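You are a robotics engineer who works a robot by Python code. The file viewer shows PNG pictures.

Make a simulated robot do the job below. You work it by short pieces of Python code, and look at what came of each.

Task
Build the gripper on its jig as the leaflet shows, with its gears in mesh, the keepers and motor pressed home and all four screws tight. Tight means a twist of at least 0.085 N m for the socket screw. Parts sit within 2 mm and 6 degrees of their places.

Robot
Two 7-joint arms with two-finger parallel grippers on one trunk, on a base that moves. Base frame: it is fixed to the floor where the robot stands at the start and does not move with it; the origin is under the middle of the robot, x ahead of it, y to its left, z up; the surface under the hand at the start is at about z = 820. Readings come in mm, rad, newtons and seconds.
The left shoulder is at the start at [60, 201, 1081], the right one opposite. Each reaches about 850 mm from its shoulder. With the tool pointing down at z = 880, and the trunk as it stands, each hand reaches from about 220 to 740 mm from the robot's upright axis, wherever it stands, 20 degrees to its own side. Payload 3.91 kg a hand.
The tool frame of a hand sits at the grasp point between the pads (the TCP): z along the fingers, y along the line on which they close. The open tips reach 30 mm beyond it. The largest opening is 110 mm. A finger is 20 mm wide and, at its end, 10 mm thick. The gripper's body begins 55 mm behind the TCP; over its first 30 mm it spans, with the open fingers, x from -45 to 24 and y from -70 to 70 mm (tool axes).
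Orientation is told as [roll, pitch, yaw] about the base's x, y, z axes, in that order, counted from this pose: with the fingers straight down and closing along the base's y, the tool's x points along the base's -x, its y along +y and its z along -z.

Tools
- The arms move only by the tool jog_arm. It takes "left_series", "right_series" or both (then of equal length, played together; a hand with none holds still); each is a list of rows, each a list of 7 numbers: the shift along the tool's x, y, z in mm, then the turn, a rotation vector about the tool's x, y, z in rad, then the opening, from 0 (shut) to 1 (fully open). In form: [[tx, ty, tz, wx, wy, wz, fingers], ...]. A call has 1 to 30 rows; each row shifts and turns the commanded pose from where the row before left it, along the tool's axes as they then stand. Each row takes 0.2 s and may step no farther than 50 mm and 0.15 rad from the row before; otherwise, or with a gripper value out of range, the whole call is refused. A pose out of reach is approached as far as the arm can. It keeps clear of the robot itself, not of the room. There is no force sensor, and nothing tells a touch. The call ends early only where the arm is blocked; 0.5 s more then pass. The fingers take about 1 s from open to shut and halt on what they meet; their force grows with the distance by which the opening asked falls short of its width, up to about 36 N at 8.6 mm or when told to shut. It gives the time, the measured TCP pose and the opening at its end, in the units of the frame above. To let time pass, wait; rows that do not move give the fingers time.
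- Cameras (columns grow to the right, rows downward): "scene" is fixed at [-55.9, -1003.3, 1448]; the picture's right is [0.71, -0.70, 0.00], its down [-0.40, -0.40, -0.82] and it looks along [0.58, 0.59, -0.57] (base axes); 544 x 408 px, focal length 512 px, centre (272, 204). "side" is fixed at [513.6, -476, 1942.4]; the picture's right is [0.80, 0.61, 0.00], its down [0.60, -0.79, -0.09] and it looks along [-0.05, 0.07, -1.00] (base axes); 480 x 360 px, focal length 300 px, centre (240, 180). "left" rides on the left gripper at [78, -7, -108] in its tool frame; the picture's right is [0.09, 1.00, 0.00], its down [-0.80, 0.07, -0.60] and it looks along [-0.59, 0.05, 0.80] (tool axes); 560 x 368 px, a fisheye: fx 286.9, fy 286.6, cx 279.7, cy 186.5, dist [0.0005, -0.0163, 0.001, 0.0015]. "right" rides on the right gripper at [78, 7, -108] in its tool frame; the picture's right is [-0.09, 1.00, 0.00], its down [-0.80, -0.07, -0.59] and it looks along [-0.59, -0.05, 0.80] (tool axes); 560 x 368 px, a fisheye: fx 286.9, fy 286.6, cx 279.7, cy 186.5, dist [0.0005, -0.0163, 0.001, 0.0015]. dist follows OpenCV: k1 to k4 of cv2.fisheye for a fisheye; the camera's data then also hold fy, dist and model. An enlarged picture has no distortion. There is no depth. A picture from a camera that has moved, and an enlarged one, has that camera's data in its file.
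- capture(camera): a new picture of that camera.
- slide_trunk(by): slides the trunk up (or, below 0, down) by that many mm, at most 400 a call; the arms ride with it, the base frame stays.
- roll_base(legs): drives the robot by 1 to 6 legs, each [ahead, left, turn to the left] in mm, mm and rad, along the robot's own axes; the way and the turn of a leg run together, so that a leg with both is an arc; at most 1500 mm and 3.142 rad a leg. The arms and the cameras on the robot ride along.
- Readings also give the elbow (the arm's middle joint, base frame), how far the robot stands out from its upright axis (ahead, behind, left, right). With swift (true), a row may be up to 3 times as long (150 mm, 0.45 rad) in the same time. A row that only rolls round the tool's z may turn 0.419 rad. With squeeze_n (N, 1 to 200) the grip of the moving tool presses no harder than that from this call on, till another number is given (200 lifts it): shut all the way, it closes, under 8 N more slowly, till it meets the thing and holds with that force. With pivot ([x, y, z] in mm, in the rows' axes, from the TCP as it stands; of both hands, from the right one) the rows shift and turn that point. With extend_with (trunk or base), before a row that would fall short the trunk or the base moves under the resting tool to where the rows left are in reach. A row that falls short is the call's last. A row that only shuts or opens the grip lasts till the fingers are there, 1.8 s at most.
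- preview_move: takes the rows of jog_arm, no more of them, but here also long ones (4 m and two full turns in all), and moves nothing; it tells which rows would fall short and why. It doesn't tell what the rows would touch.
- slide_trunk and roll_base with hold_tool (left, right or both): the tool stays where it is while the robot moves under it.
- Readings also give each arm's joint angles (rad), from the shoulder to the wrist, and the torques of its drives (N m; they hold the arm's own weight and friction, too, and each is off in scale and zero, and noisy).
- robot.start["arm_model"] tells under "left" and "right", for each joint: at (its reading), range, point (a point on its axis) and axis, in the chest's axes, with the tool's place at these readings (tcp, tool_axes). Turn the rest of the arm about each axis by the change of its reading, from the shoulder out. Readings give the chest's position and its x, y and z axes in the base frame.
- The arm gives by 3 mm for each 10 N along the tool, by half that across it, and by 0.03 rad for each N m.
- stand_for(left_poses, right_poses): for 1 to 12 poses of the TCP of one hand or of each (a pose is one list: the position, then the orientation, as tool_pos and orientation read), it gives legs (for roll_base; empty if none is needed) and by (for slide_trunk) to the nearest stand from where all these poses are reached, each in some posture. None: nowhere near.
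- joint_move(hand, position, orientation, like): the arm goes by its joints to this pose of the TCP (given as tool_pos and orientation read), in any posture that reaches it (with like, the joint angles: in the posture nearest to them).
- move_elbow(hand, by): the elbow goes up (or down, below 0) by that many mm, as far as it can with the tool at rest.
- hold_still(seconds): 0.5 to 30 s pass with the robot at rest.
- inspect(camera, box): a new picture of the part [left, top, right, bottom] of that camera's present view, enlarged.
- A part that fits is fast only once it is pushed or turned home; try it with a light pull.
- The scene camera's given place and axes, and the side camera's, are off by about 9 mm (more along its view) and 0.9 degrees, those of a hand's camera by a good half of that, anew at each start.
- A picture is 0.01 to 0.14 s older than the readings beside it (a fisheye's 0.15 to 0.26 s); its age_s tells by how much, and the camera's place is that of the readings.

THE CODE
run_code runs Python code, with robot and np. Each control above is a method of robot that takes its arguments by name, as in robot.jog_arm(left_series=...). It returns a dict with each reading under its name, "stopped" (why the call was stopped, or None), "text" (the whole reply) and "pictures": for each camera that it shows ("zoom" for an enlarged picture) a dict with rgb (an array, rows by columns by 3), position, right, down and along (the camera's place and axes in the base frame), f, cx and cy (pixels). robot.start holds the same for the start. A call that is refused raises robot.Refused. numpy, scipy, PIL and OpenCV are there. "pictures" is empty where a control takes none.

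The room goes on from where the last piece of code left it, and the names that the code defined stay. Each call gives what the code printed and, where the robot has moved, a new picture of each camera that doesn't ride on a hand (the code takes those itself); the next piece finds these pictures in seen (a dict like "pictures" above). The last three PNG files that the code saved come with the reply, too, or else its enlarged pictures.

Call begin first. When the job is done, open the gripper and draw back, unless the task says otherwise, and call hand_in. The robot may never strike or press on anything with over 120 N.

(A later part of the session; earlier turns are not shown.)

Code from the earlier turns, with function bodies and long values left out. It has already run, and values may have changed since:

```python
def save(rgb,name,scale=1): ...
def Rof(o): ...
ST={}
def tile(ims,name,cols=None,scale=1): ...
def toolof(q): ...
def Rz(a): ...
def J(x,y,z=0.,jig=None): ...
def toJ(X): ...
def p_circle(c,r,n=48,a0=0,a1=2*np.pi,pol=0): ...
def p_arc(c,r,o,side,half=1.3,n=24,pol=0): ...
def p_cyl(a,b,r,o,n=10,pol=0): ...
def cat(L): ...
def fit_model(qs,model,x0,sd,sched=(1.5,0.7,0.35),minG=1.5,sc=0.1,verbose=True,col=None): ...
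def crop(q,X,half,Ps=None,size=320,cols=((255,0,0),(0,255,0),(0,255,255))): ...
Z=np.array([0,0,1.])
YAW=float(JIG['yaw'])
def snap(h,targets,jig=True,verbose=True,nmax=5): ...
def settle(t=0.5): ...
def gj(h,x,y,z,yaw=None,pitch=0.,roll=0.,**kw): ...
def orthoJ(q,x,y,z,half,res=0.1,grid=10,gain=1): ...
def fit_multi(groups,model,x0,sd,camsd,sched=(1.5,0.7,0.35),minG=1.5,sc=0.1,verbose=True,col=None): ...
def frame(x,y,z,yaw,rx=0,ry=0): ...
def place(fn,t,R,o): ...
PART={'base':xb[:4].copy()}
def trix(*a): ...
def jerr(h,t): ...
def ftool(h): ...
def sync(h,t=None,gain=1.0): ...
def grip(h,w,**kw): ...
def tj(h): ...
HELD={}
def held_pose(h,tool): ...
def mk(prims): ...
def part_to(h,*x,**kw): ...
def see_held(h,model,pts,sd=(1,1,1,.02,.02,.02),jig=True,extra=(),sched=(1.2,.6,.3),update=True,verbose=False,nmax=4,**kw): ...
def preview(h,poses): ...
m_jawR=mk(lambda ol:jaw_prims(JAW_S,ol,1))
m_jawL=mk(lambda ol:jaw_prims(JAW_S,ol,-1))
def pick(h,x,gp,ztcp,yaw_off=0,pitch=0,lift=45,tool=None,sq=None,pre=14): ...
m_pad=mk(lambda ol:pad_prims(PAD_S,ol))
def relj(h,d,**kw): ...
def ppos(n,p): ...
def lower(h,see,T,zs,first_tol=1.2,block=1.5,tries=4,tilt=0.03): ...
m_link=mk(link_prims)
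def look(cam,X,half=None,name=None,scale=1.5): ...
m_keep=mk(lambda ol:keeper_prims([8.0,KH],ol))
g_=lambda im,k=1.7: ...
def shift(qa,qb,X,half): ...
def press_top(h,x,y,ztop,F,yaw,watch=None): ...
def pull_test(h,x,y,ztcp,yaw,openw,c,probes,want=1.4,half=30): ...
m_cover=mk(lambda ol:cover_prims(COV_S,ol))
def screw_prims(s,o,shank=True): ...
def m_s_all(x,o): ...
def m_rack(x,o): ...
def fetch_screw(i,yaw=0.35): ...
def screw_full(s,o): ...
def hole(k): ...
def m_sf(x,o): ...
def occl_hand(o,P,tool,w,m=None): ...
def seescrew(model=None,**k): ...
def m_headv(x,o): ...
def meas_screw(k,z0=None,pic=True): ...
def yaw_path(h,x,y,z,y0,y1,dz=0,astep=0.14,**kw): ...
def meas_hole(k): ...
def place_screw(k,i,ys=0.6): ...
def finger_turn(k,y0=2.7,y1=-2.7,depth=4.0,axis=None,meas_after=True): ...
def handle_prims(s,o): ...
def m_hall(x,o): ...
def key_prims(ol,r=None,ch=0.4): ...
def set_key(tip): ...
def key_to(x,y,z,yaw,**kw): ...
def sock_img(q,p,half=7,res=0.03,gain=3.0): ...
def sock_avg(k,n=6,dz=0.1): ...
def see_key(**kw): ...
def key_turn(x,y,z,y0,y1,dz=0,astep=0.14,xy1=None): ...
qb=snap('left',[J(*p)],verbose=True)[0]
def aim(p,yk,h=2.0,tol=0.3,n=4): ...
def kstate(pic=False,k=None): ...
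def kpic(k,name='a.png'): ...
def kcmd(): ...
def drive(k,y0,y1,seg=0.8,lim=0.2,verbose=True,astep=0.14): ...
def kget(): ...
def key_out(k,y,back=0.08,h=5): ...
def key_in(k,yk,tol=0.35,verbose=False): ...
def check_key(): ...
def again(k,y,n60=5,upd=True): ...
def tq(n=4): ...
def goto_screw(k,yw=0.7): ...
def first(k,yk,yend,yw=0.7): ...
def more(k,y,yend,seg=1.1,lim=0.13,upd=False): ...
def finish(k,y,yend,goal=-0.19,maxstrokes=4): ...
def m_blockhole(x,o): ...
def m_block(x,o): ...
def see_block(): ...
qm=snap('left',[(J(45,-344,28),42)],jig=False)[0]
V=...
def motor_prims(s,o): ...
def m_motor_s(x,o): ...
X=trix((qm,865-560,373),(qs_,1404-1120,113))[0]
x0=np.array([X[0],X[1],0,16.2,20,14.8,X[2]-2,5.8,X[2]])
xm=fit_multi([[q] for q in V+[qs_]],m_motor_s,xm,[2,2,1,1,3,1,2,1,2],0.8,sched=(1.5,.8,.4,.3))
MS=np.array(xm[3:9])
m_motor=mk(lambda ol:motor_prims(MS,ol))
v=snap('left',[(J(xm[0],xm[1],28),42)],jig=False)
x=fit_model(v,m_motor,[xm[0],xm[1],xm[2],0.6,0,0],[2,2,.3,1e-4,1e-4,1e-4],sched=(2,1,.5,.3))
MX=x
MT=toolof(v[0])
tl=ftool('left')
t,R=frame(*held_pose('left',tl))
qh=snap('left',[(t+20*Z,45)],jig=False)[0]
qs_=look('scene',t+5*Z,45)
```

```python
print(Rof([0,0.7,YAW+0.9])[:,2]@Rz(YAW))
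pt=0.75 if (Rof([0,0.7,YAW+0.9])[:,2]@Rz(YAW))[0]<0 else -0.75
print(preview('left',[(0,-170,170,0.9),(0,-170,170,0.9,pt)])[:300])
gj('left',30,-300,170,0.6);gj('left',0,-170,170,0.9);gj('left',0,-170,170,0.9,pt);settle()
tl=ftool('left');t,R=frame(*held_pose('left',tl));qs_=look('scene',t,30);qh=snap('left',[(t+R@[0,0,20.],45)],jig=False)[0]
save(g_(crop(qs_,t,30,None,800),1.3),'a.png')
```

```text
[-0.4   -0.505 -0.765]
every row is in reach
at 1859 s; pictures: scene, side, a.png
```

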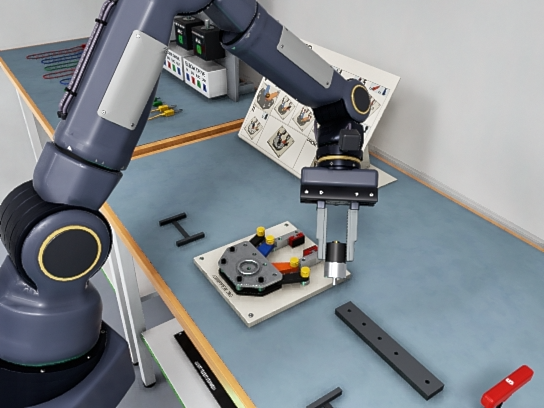

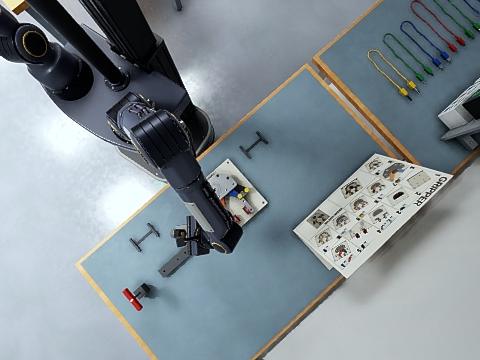

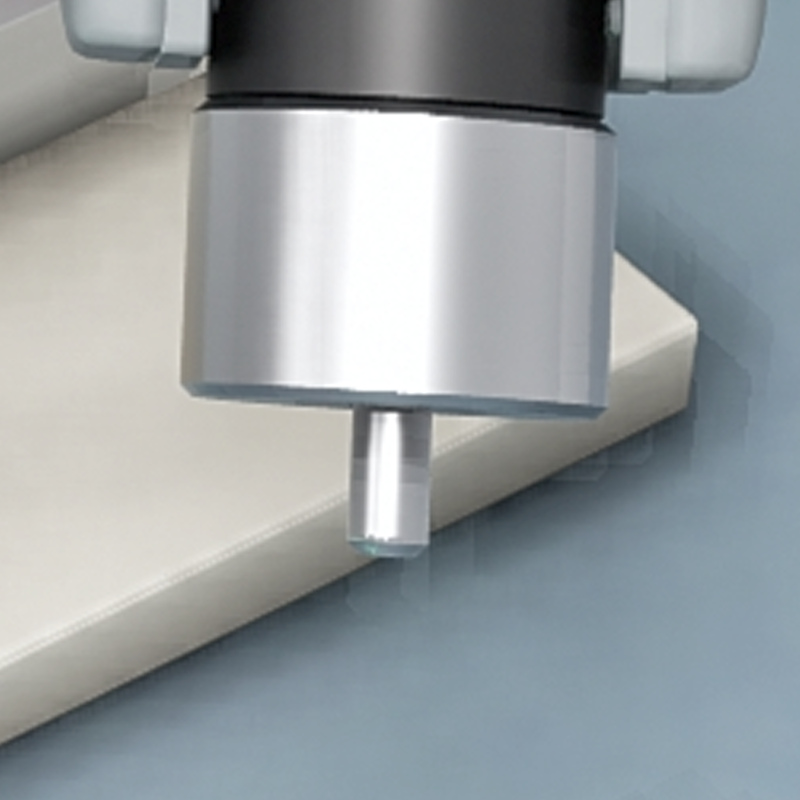

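```python
gj('left',0,-170,170,0.9,0.0);gj('left',-20,15,140,0.6);settle()
qs=snap('left',[J(-60,-20,26),J(-65,25,26),J(-45,-45,26),J(-80,-5,26)],verbose=True);sync('left',toolof(qs[0]),0.7)
qsc=look('scene',J(-55,-10,26),40)
xc=fit_model(qs,m_cover,PART['cover'],[1,1,.05,.01,.002,.002],sched=(1.5,.7,.3));PART['cover']=xc;RC=ppos('cover',[4.77,-10.82,0]);print(RC)
def m_ring(x,o): return cat([p_circle(J(x[0],x[1],26.0),3.6,24),p_arc(J(x[0],x[1],30.7),19.1,o,'far',1.3,30),p_arc(J(x[0],x[1],30.8),16.8,o,'near',1.2,30)])
xr=fit_model(qs+[qsc],m_ring,RC[:2],[1,1],sched=(1,.5,.3))
tile([g_(crop(q,J(RC[0],RC[1],28),25,m_ring(xr,q['o'])[0],550),1.2) for q in(qs[0],qsc)],'a.png')
```

```text
loc left shift [ 0.116 -0.595 -0.208] rot [-0.841  0.124 -0.264] sides [43 73 77 85] screws 2 med 0.015 inl 0.95
fit [-58.329   0.168  26.064  -0.021  -0.001  -0.002] sd [0.016 0.014 0.044 0.    0.001 0.002] | n,inl: [(133, 0.38), (93, 0.33), (145, 0.44), (105, 0.39)]
[-53.79  -10.751  26.085]
fit [-53.811 -10.751] sd [0.013 0.015] | n,inl: [(84, 0.55), (50, 0.52), (62, 0.52), (82, 0.45), (83, 0.24)]
at 1863 s; pictures: scene, side, a.png
```

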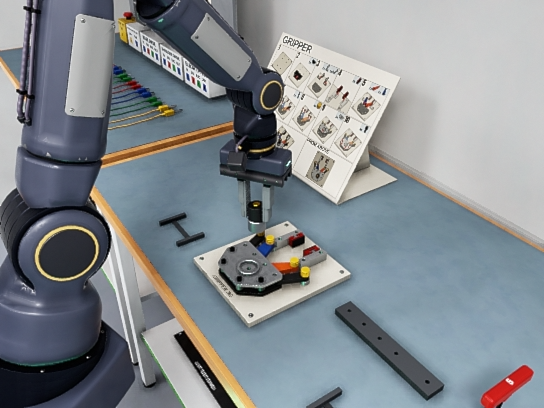

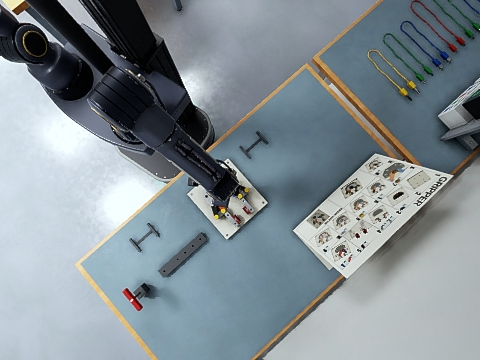

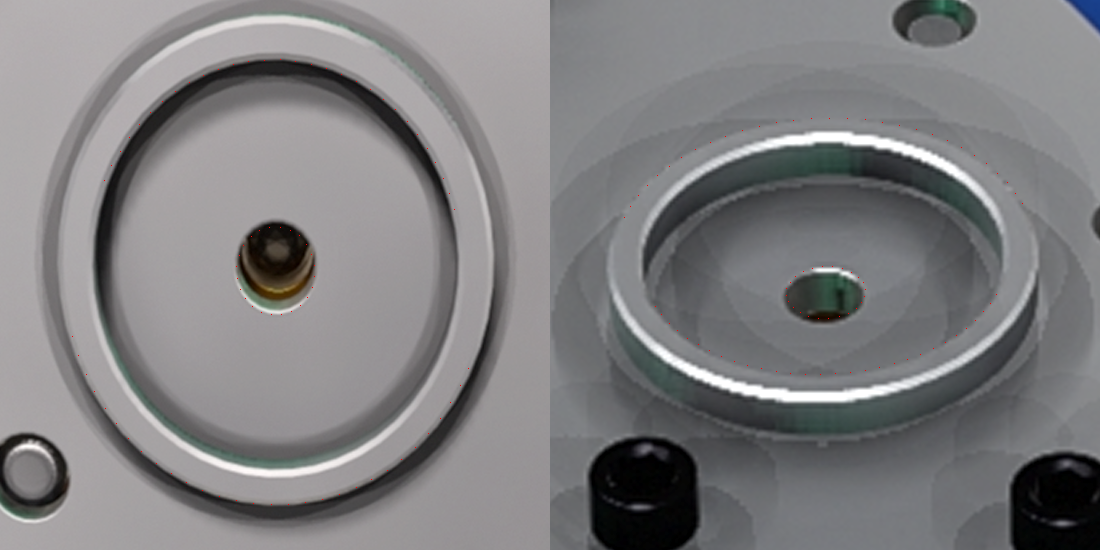

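```python
T=np.array([-53.8,-10.75,0.6])
def seem():
    tl=ftool('left');t,R=frame(*held_pose('left',tl));qs_=look('scene',t+22*Z,34)
    x=see_held('left',m_motor,[(0,0,24,40)],sd=(1,1,1,1e-4,.015,.015),extra=[qs_]);seem.qs=qs_;return x
part_to('left',T[0],T[1],46,T[2],step=15);settle();x=seem()
sync('left',see_held.tool,0.7);part_to('left',T[0],T[1],40,T[2],step=3);settle();x=seem()
tile([g_(crop(q,J(x[0],x[1],x[2]+16),40,m_motor(x,q['o'])[0],550),1.2) for q in(see_held.qs[0],seem.qs)],'a.png')
```

```text
part [-53.18 -10.96  46.41] yaw 0.5981 tilt [0.    0.003] | slip [ 1.15  0.26 -0.35] inl 0.67 | tool-cmd [-0.59 -0.66  0.76]
part [-53.69 -11.7   40.  ] yaw 0.5982 tilt [-0.003 -0.003] | slip [-0.04  0.06 -0.01] inl 0.70 | tool-cmd [-0.04 -0.8   0.01]
at 1866 s; pictures: scene, side, a.png
```

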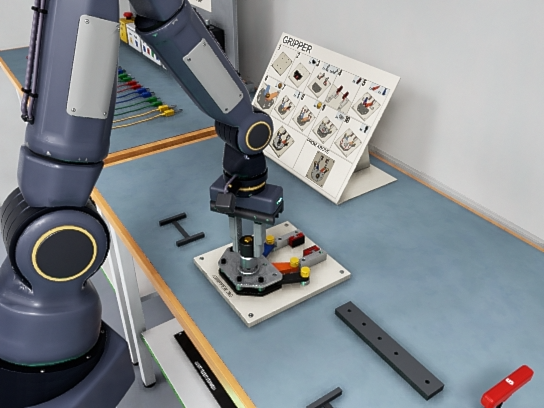

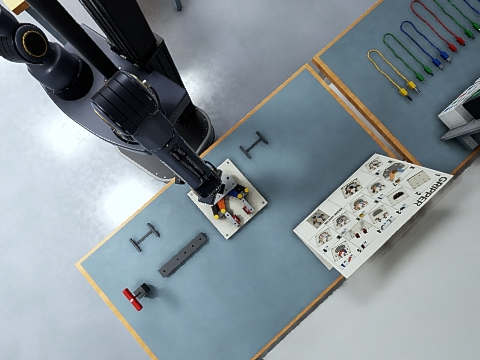

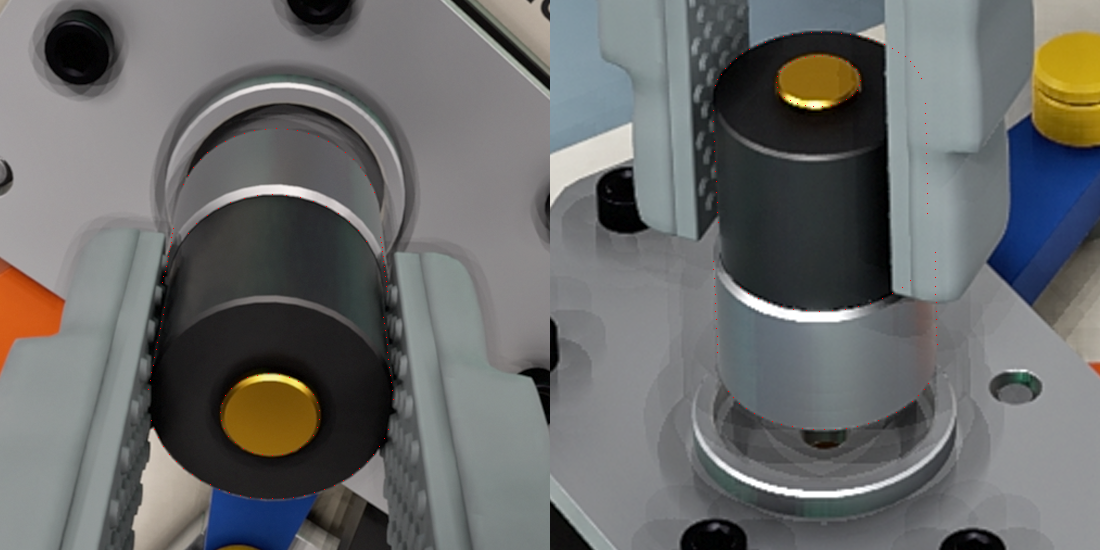

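```python
x,ok=lower('left',seem,T,[39,35,32.5,29.5,27.5],first_tol=0.5);print(ok)
tile([g_(crop(q,J(x[0],x[1],x[2]+16),40,m_motor(x,q['o'])[0],550),1.2) for q in(see_held.qs[0],seem.qs)],'a.png')
```

```text
part [-53.53 -10.61  39.01] yaw 0.5983 tilt [-0.004 -0.001] | slip [ 0.    0.05 -0.06] inl 0.70 | tool-cmd [0.11 0.28 0.07]
part [-53.51 -11.26  35.63] yaw 0.5987 tilt [-0.003 -0.001] | slip [-0.05 -0.05  0.19] inl 0.70 | tool-cmd [ 0.34 -0.27  0.44]
part [-53.5  -10.47  31.77] yaw 0.5980 tilt [-0.003 -0.004] | slip [0.09 0.03 0.  ] inl 0.76 | tool-cmd [ 0.12  0.43 -0.73]
part [-53.91 -11.65  29.71] yaw 0.5983 tilt [-0.005  0.002] | slip [ 0.09 -0.4   0.04] inl 0.51 | tool-cmd [-0.02 -0.66  0.17]
part [-53.79 -10.69  27.37] yaw 0.5985 tilt [ 0.006 -0.004] | slip [-0.05  0.12  0.15] inl 0.58 | tool-cmd [-0.09 -0.17 -0.29]
True
at 1872 s; pictures: scene, side, a.png
```

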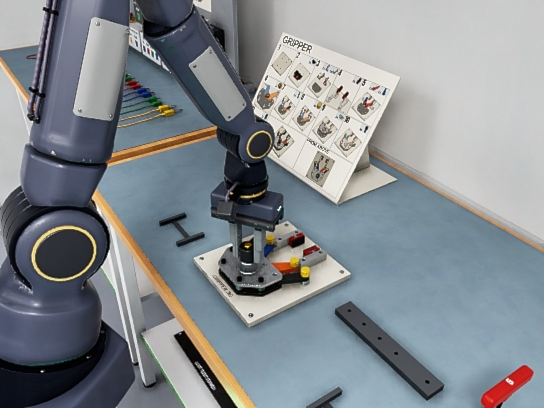

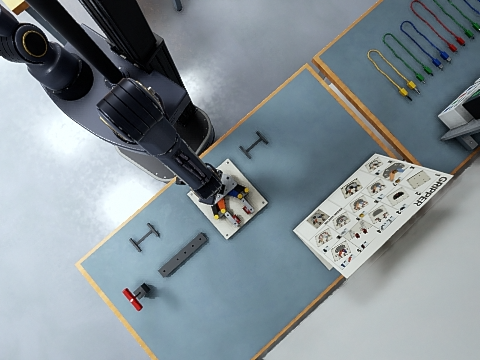

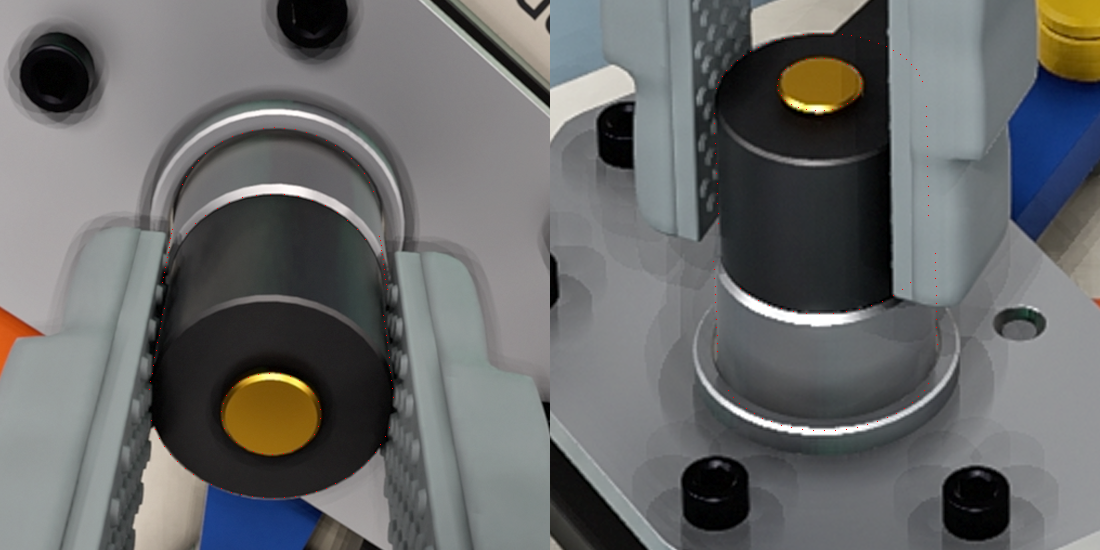

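```python
for dz in(-1.5,-1.5,-1.5,-1.5):
    relj('left',[0,0,dz],step=0.75);settle(1.0);x=seem()
tile([g_(crop(q,J(x[0],x[1],x[2]+16),40,m_motor(x,q['o'])[0],550),1.2) for q in(see_held.qs[0],seem.qs)],'a.png')
```

```text
part [-53.94 -10.83  26.46] yaw 0.5982 tilt [ 0.005 -0.001] | slip [-0.09  0.23 -0.05] inl 0.62 | tool-cmd [-0.07 -0.29  0.36]
part [-53.96 -10.59  26.34] yaw 0.5983 tilt [ 0.007 -0.   ] | slip [ 0.06  0.21 -0.14] inl 0.54 | tool-cmd [-0.19 -0.23  1.89]
part [-53.98 -10.73  26.42] yaw 0.5982 tilt [0.006 0.001] | slip [-0.1  -0.13  0.11] inl 0.64 | tool-cmd [-0.09 -0.27  3.36]
part [-53.75 -10.43  26.2 ] yaw 0.5982 tilt [ 0.009 -0.003] | slip [ 0.31  0.28 -0.25] inl 0.57 | tool-cmd [-0.18 -0.24  4.89]
at 1878 s; pictures: scene, side, a.png
```

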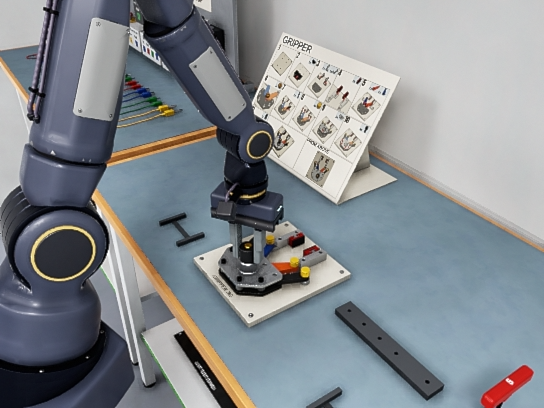

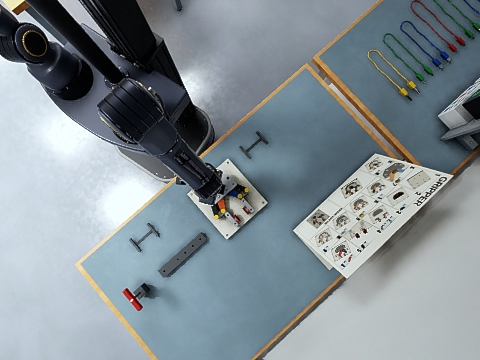

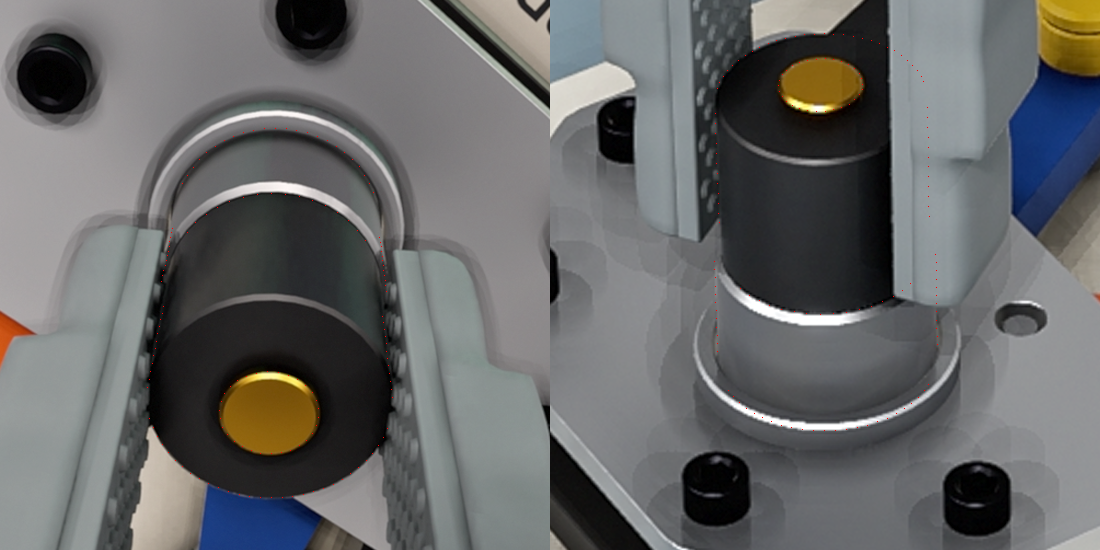

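```python
relj('left',[0,0,4.2],step=1.5);settle();grip('left',50);relj('left',[0,0,48],step=12);settle()
def seemotor(pic=True):
    c=PART.get('motor',np.array([-53.8,-10.75,26.3,0.6,0,0]));qs=snap('left',[(J(c[0],c[1],50),42)],verbose=False);qs_=look('scene',J(c[0],c[1],50),36)
    mm=mk(lambda ol:(lambda P:tuple(a[P[0][:,2]>6] for a in P))(motor_prims(MS,ol)))
    x=fit_model(qs+[qs_],mm,c,[1,1,1,1e-4,.02,.02],sched=(1.2,.6,.3));PART['motor']=x;seemotor.qs=qs+[qs_]
    if pic:tile([g_(crop(q,J(x[0],x[1],x[2]+22),42,mm(x,q['o'])[0],550),1.2) for q in(qs[0],qs_)],'a.png')
    return x
x=seemotor(False);qa=seemotor.qs[1]
press_top('left',-53.85,-10.7,78.2,[12,25,38,50],0.6)
grip('left',50);x=seemotor();print(shift(qa,seemotor.qs[1],J(-53.8,-10.7,45),12),shift(qa,seemotor.qs[1],J(-82.8,-27.8,30),8))
```

```text
fit [-53.899 -10.775  26.376   0.6     0.002   0.002] sd [0.052 0.065 0.042 0.    0.001 0.001] | n,inl: [(118, 0.76), (114, 0.43)]
tip z 77.98 xy err [-0.66 -0.71] force ~11 N
tip z 77.91 xy err [-0.76 -0.74] force ~24 N
tip z 77.88 xy err [-0.8 -1. ] force ~37 N
tip z 77.81 xy err [-0.79 -0.75] force ~49 N
fit [-53.964 -10.963  26.488   0.6    -0.     -0.001] sd [0.055 0.062 0.042 0.    0.001 0.001] | n,inl: [(118, 0.79), (114, 0.49)]
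(array([0.02, 0.03]), 0.999) (array([0.02, 0.02]), 0.999)
at 1897 s; pictures: scene, side, a.png
```

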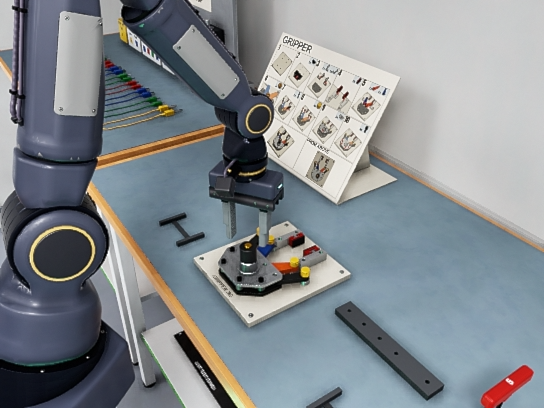

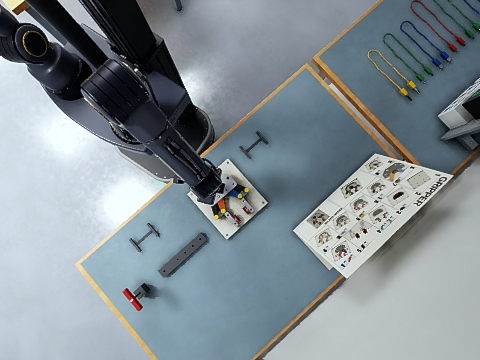

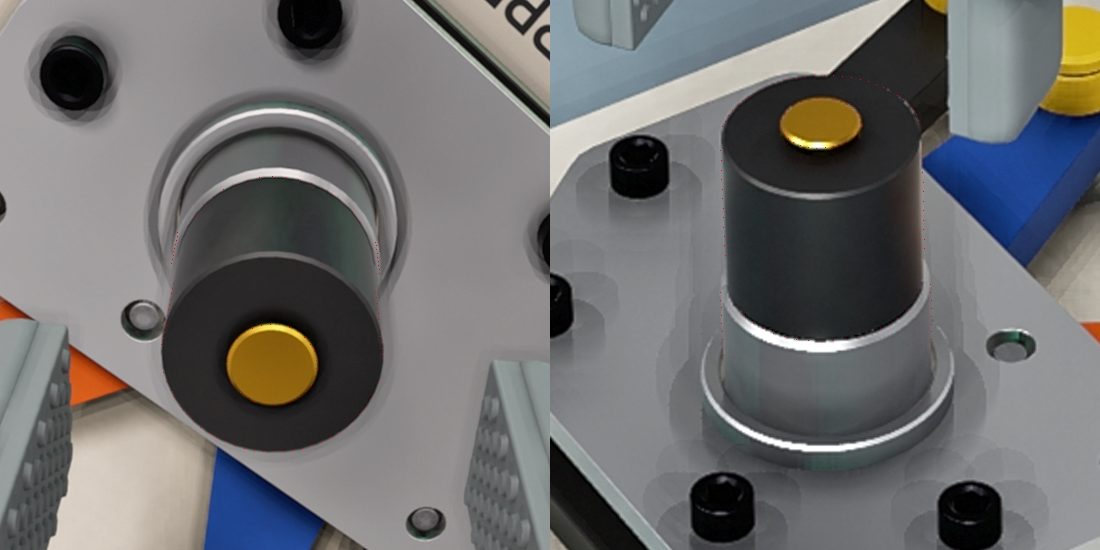

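```python
pull_test('left',-53.9,-10.8,84,0.6,48,J(-60,-15,40),[(-53.9,-10.8,76,7),(-62,-23,47,7),(-82.8,-27.8,30,7),(-52.4,-50,30,7)],want=1.5,half=45)
relj('left',[0,0,20],step=10);settle()
```

```text
tool moved [-0.48 -0.54  2.01] [(array([-0.14,  1.01]), 0.996), (array([-0.14,  1.05]), 0.998), (array([0.1 , 0.91]), 0.992), (array([0.16, 1.14]), 0.998)]
at 1913 s; pictures: scene, side, c.png
```

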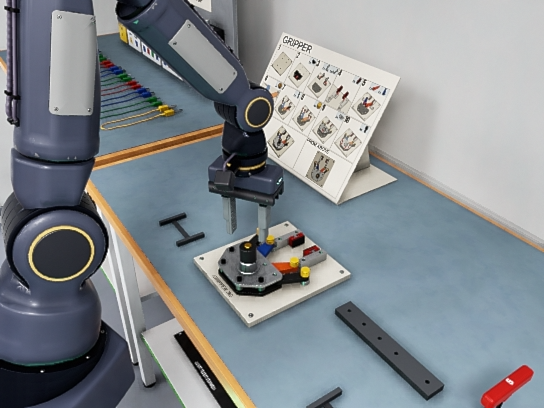

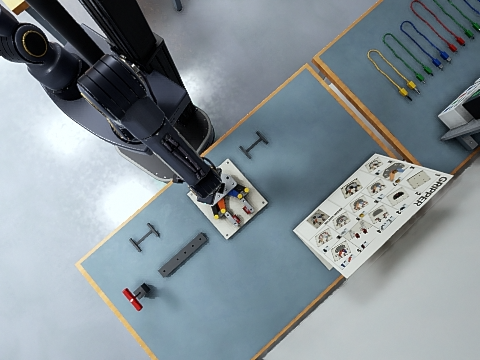

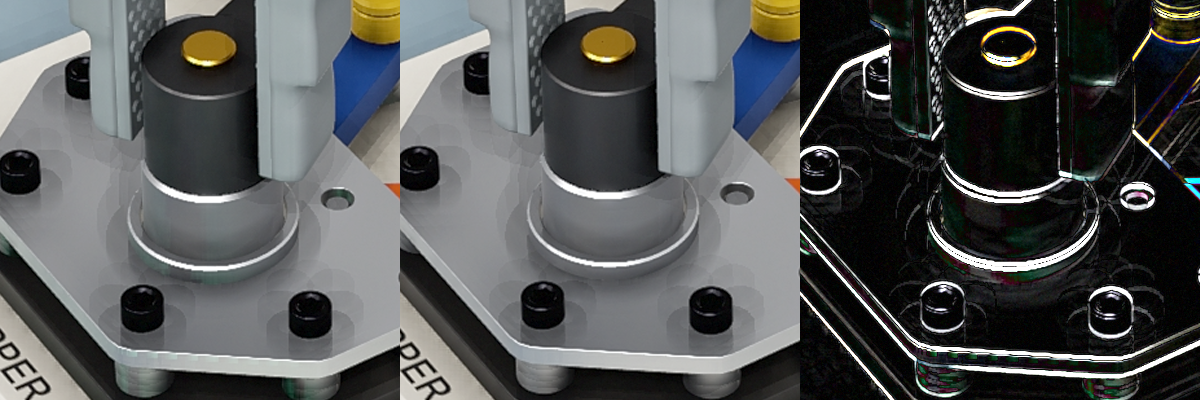

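```python
print(tj('left'))
def full_survey(pic=True):
    gj('left',30,0,135,0,g=100/110);settle()
    qs=snap('left',[J(-30,-52,22),J(-30,50,22),J(25,-55,25),J(25,55,25),J(72,30,18),J(72,-30,18),J(-72,35,26),J(-72,-40,26),J(0,25,18),J(0,-28,18)]);sync('left',toolof(qs[0]),0.7)
    R={}
    for n,m in[('cover',m_cover),('jawL',m_jawL),('jawR',m_jawR),('padL',m_pad),('padR',m_pad),('linkL',m_link),('linkR',m_link),('kRO',m_keep),('kRI',m_keep),('kLI',m_keep),('kLO',m_keep)]:
        try:
            x=fit_model(qs,m,PART[n],[2,2,.02,.03 if n[0]!='k' else 1e-4,.002,.002],sched=(2.5,1.5,.7,.3),verbose=False);R[n]=x
            print(n,x[:4].round(3),'d',(x-PART[n])[:4].round(3),'inl %.2f'%np.mean(np.abs(np.concatenate(fit_model.e))<0.15))
        except Exception as e:print(n,e)
    full_survey.qs=qs
    if pic:
        q=snap('left',[(J(0,0,18),125)],verbose=False)[0];save(orthoJ(q,0,0,18,115,0.22,grid=20,gain=1.2),'a.png')
        save(g_(look('scene',J(0,0,25),125)['rgb'],1.2),'b.png',2)
    return R
RS=full_survey()
```

```text
(array([-54.4, -11. , 130.7]), array([0.   , 0.002, 0.595]))
loc left shift [-0.145 -0.267 -0.446] rot [ 0.264  0.329 -1.397] sides [134   0 128 119] screws 0 med 0.029 inl 1.00
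cover [-59.177  -0.208  26.083   0.   ] d [-0.849 -0.376  0.019  0.022] inl 0.77
jawL [47.153 37.887 18.004  0.001] d [ 0.027  0.152 -0.002 -0.001] inl 0.68
jawR [ 47.071 -38.273  18.052   0.004] d [-0.025  0.072  0.003  0.001] inl 0.72
padL [77.262 25.419 20.28   3.143] d [-0.054 -0.062 -0.001 -0.003] inl 0.75
padR [ 76.752 -25.796  19.97    0.011] d [ 0.021 -0.088  0.002  0.005] inl 0.77
linkL [-24.405  52.067  17.984   0.37 ] d [ 0.371  2.7   -0.003 -0.045] inl 0.32
linkR [-24.507 -52.062  17.695  -0.383] d [ 0.143 -1.602 -0.003  0.031] inl 0.44
kRO [ 25.162 -72.433  29.363  -0.   ] d [-0.013  0.066 -0.001 -0.   ] inl 0.86
kRI [ 25.12  -39.826  29.419  -0.   ] d [-0.056  0.106  0.009 -0.   ] inl 0.93
kLI [25.147 39.332 29.494  0.   ] d [-0.026  0.149  0.009 -0.   ] inl 0.98
kLO [25.    71.868 29.595 -0.   ] d [-0.049  0.17  -0.     0.   ] inl 0.83
at 1915 s; pictures: scene, side, a.png, b.png
```

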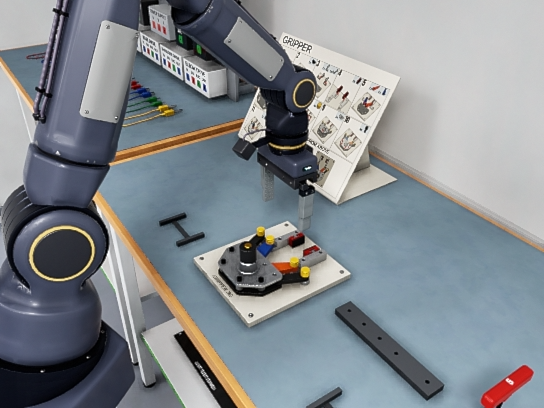

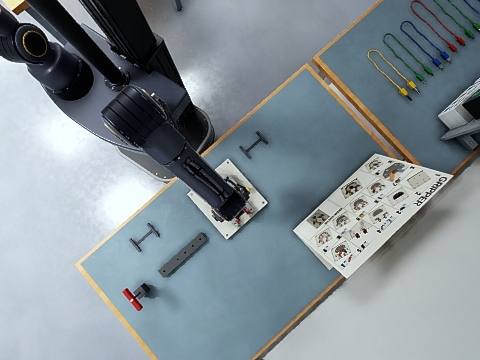

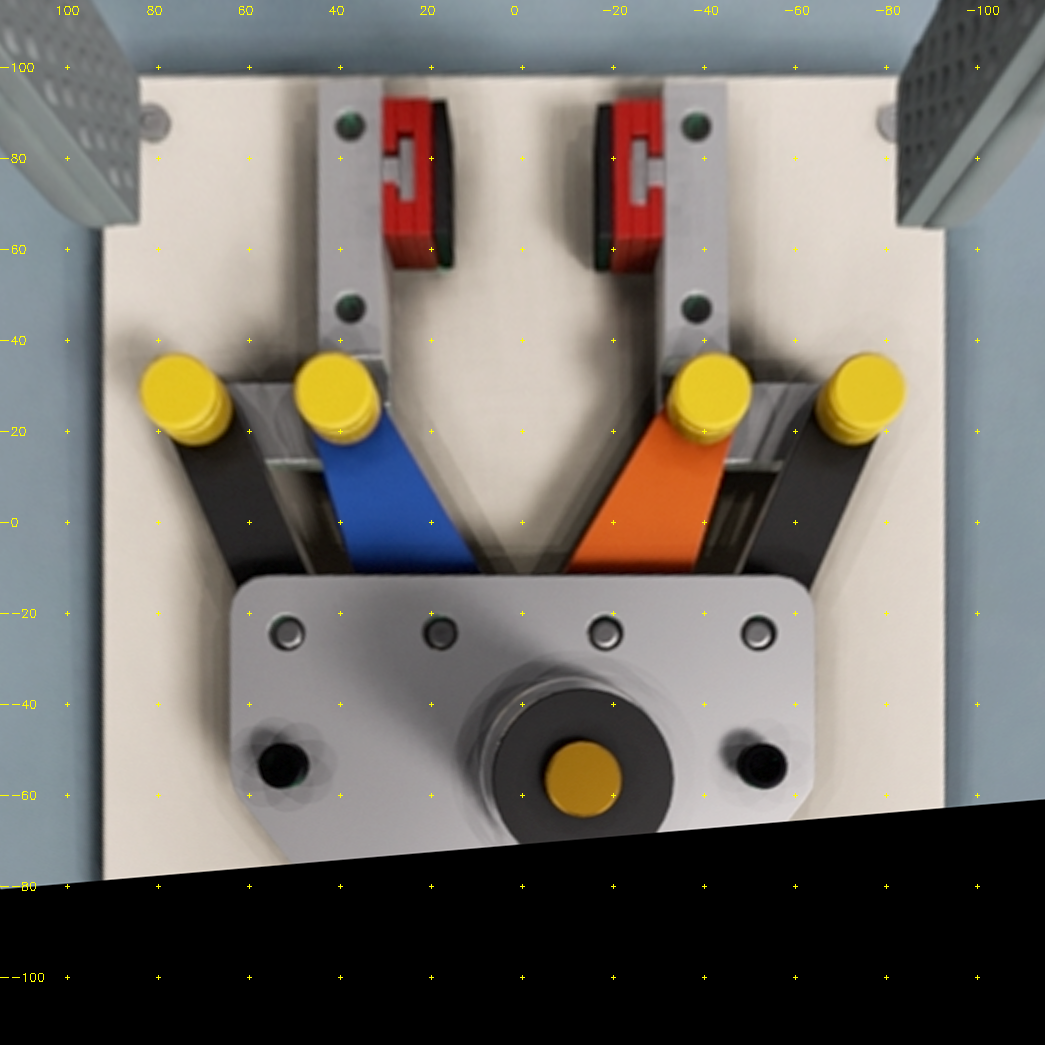

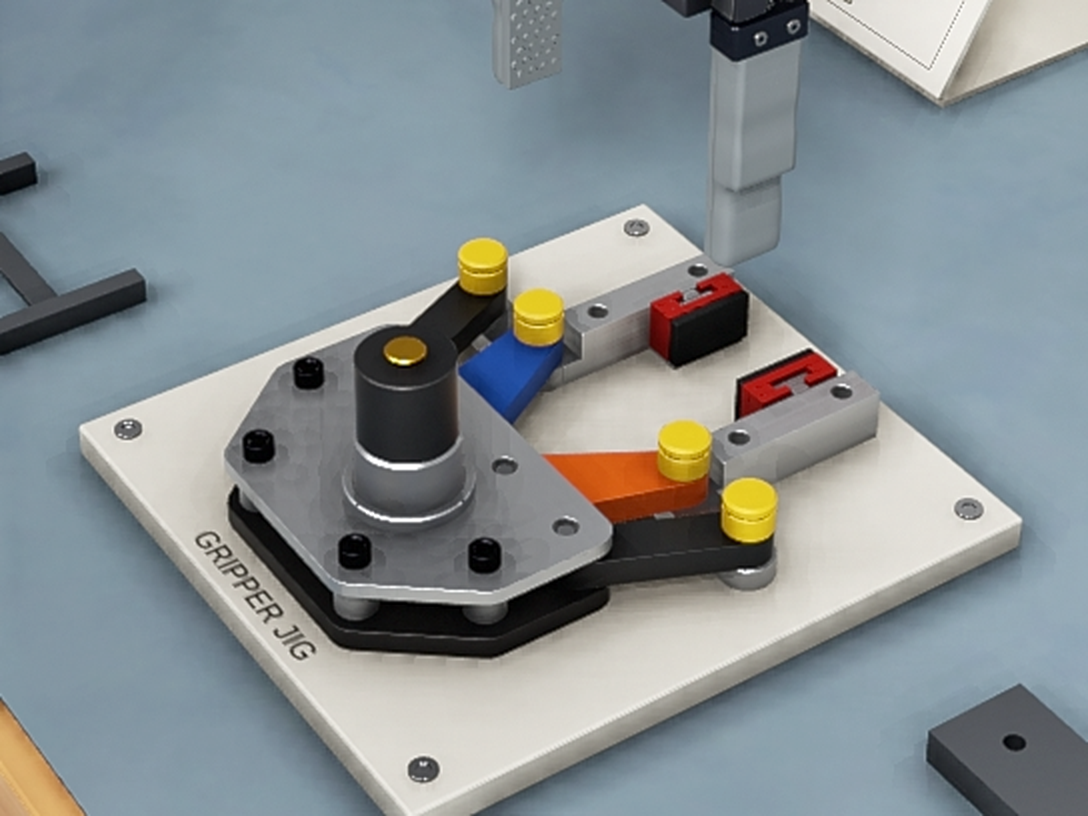

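```python
qs=full_survey.qs
ims=[]
for n,q in(('linkR',qs[9]),('linkL',qs[8])):
    t,R=frame(*PART[n]);c=t+R@np.array([28.,0,0]);q=snap('left',[(c,35)],verbose=False)[0];ims.append(g_(crop(q,c,34,m_link(PART[n],q['o'])[0],520),1.5))
gj('left',-40,-10,135,0.6,g=80/110);settle()
x=seemotor(False)
for k in['RF','RB','LB','LF']:meas_screw(k,z0=32.0,pic=False)
qb=look('scene',J(-75,-35,10),45)
tile(ims+[g_(qb['rgb'],1.6)],'a.png')
```

```text
Traceback (most recent call last):
  File "code170", line 3, in <module>
    for n,q in(('linkR',qs[9]),('linkL',qs[8])):
                        ~~^^^
IndexError: list index out of range
at 1915 s; pictures: none, as the robot has not moved
```

```python
gj('left',-40,-10,220,0.3,g=1.0);print(preview('left',[(-130,-200,300,0)])[:200]);gj('left',-130,-200,300,0,g=1.0);settle(2.0)
print(tj('left'),ST['left_width'],ST['right_width'])
p=robot.inspect(camera='scene',box=[230,25,410,210])['pictures']['zoom'];p2=robot.inspect(camera='side',box=[185,150,275,245])['pictures']['zoom'];p3=robot.inspect(camera='side',box=[290,165,380,255])['pictures']['zoom']
save(p['rgb'],'a.png',2);tile([p2['rgb'],p3['rgb']],'b.png',scale=1.5)
```

```text
every row is in reach
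(array([-131. , -200. ,  303.5]), array([ 0.002, -0.006,  0.003])) 109.8 110.0
at 1920 s; pictures: scene, side, a.png, b.png
```

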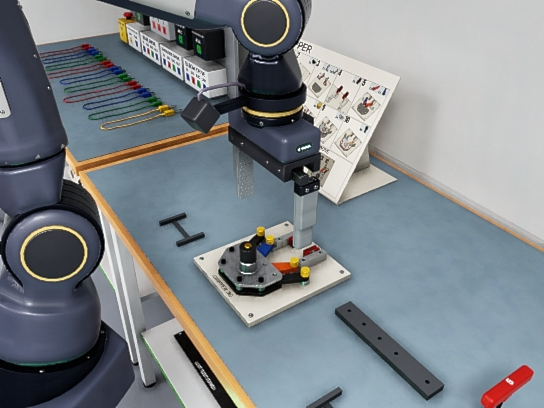

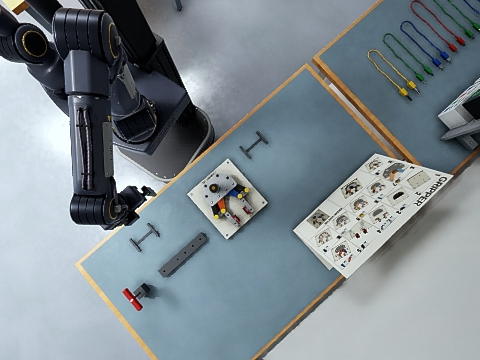

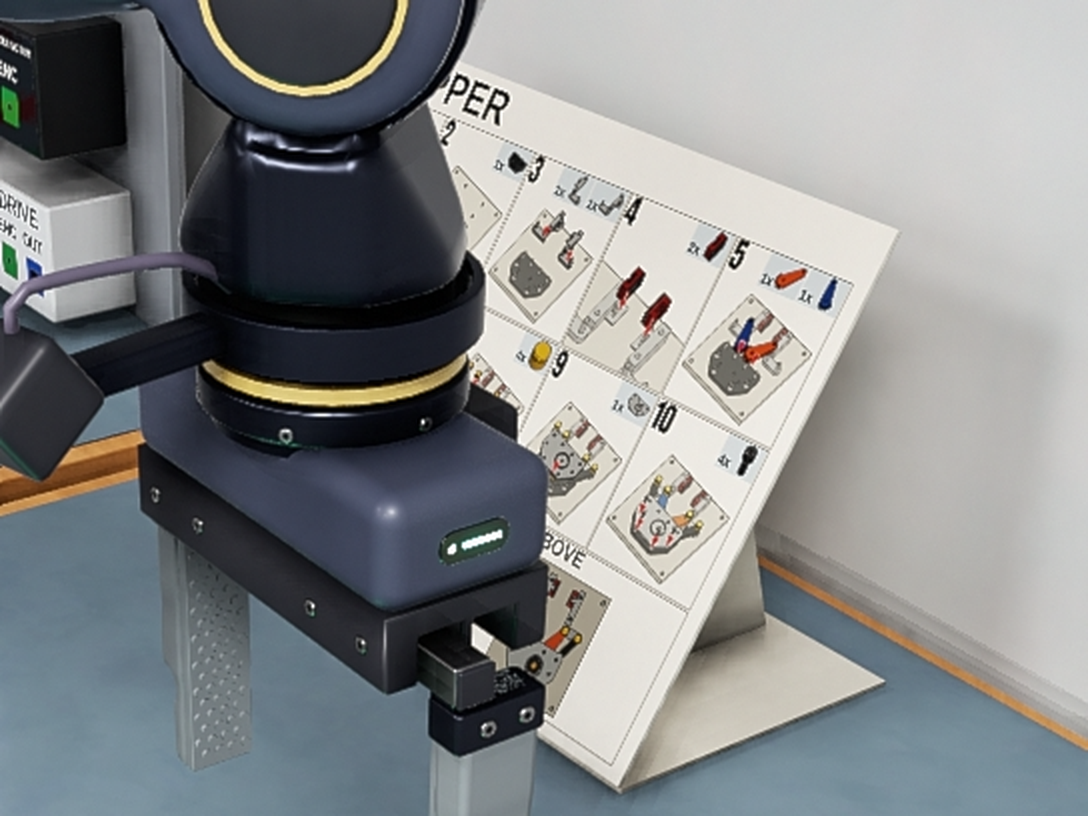

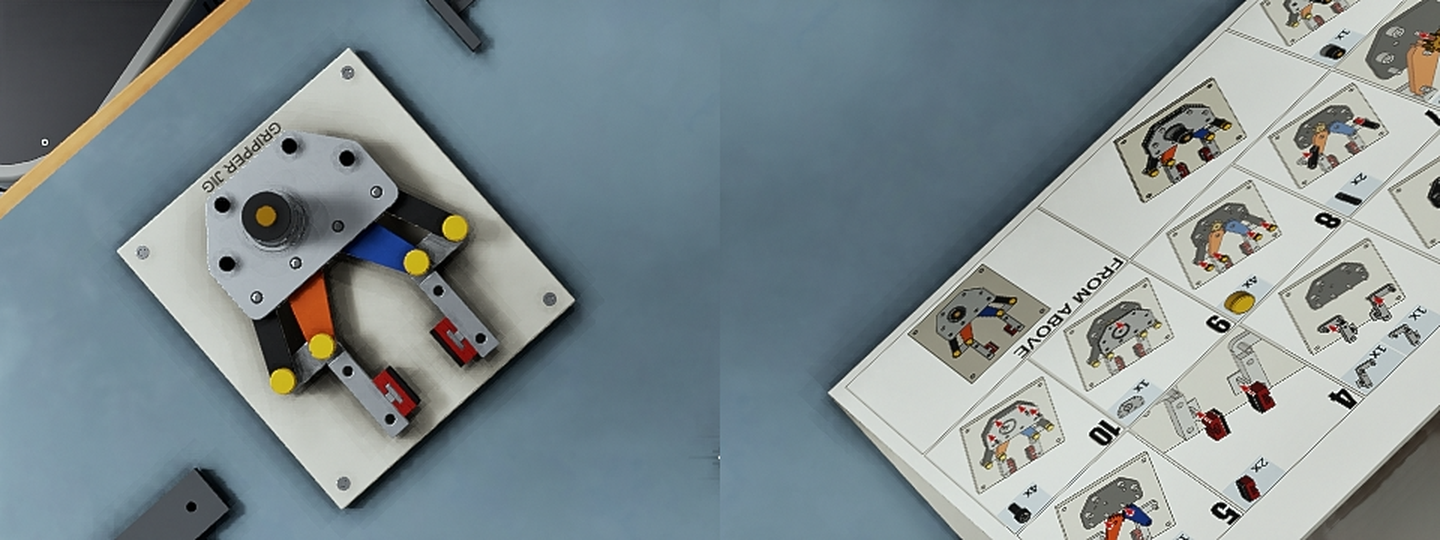

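```python
gj('left',-40,-60,240,0.0);gj('left',30,0,135,0,g=100/110);settle()
ims=[]
for n in('linkR','linkL'):
    t,R=frame(*PART[n]);c=t+R@np.array([28.,0,0]);q=snap('left',[(c,35)],verbose=False)[0];ims.append(g_(crop(q,c,34,m_link(PART[n],q['o'])[0],520),1.5))
    def mm(x,o):
        P=m_link(x,o);pj=np.array([toJ(p) for p in m_link(PART[n],o)[0]]);keep=(pj[:,0]>-8)&(pj[:,0]<14);return tuple(a[keep] for a in P)
    x=fit_model([q],mm,PART[n],[.05,1.5,.02,.03,.002,.002],sched=(1,.6,.3));print(n,(x-PART[n])[:4].round(3))
sync('left',toolof(q),0.7)
gj('left',-40,-10,135,0.6,g=80/110);settle()
x=seemotor(False)
for k in['RF','RB','LB','LF']:meas_screw(k,z0=32.0,pic=False)
qb=look('scene',J(-75,-35,10),45)
tile(ims+[g_(qb['rgb'],1.6)],'a.png')
```

```text
fit [-24.65  -50.45   17.698  -0.413  -0.016   0.008] sd [0.05  0.137 0.02  0.004 0.002 0.002] | n,inl: [(14, 1.0)]
linkR [ 0.     0.011 -0.     0.001]
fit [-24.776  49.367  17.988   0.425  -0.011  -0.014] sd [0.05  0.095 0.02  0.003 0.002 0.002] | n,inl: [(29, 0.79)]
linkL [-0.    -0.     0.001  0.009]
fit [-54.491 -10.485  26.506   0.6     0.009   0.004] sd [0.055 0.059 0.04  0.    0.001 0.001] | n,inl: [(118, 0.74), (118, 0.43)]
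RF head [-53.17 -50.25  31.88] [(52, 0.77), (52, 1.0)]
RB head [-83.2  -28.12  31.83] [(52, 0.79), (52, 1.0)]
LB head [-83.19  27.98  31.97] [(52, 0.67), (52, 1.0)]
LF head [-53.17  49.91  32.13] [(47, 0.62), (52, 0.92)]
at 1927 s; pictures: scene, side, a.png
```

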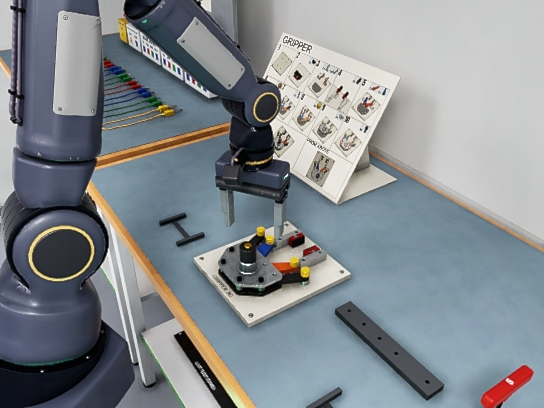

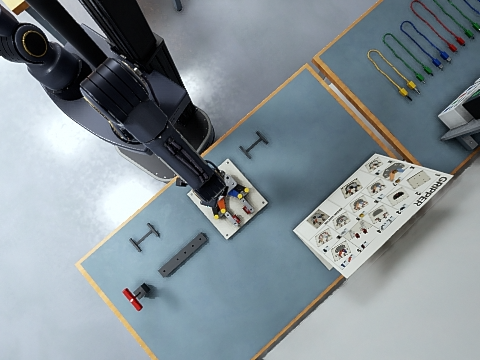

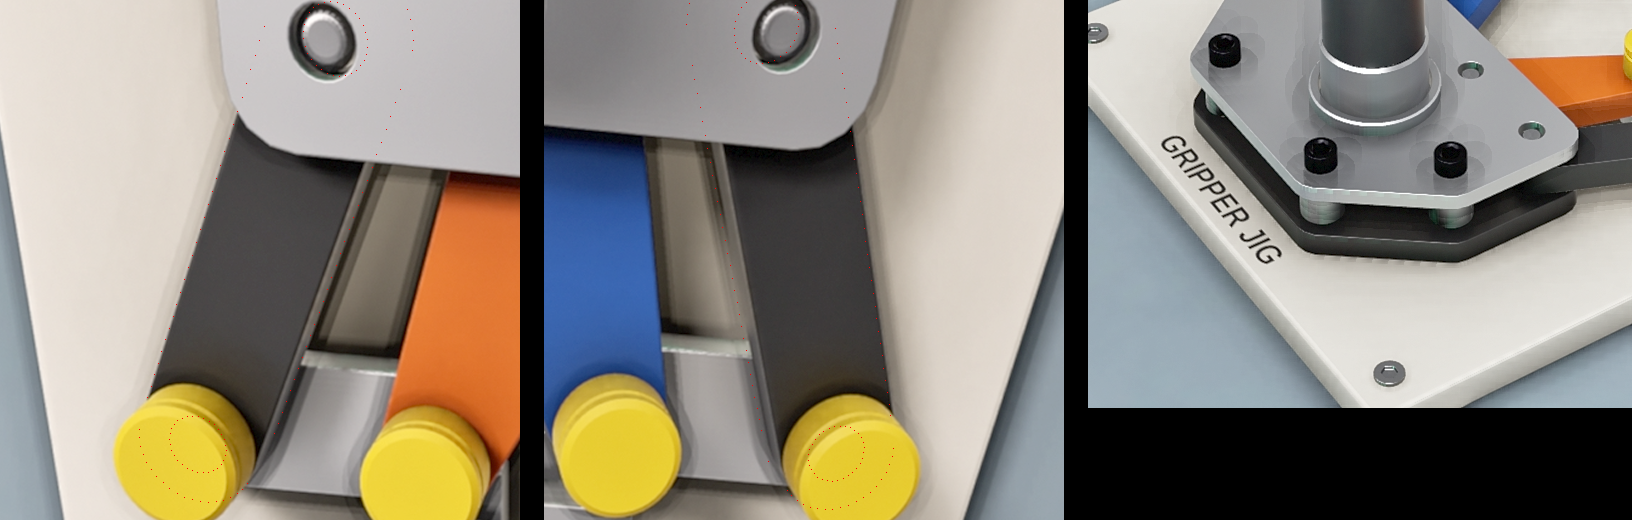

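```python
gj('left',-40,-10,220,0.3,g=1.0);gj('left',-130,-200,300,0,g=1.0);settle(3.0)
print(tj('left'),ST['left_width'],ST['right_width'])
p2=robot.inspect(camera='side',box=[100,120,300,320])['pictures']['zoom'];save(p2['rgb'],'a.png',2)
```

```text
(array([-132.5, -200. ,  299.8]), array([0.002, 0.   , 0.004])) 109.4 110.0
at 1933 s; pictures: scene, side, a.png
```

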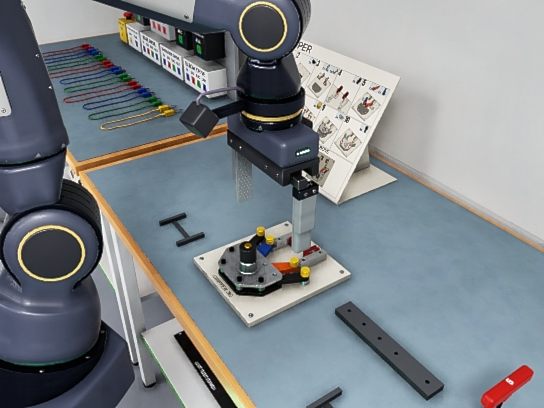

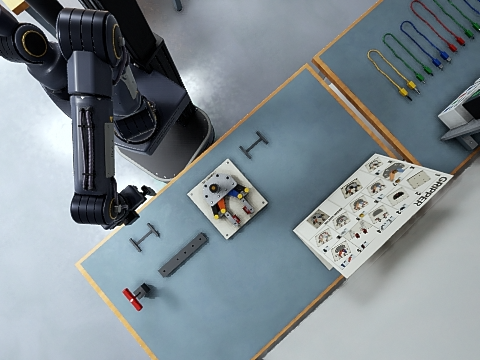

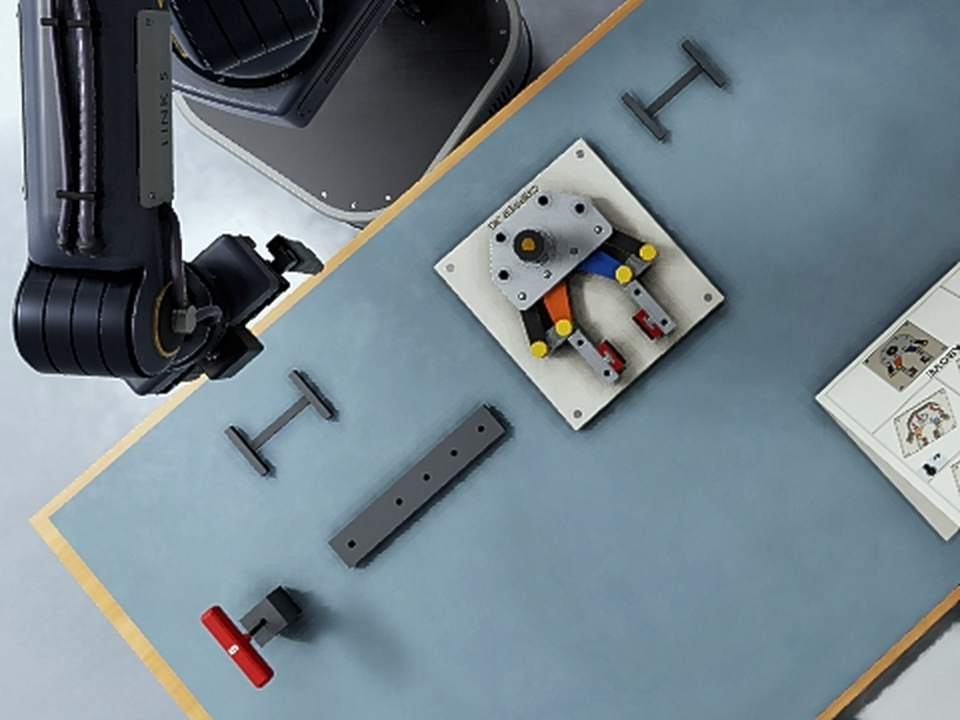

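Request:
hand_in()

```text
Handed in.
```

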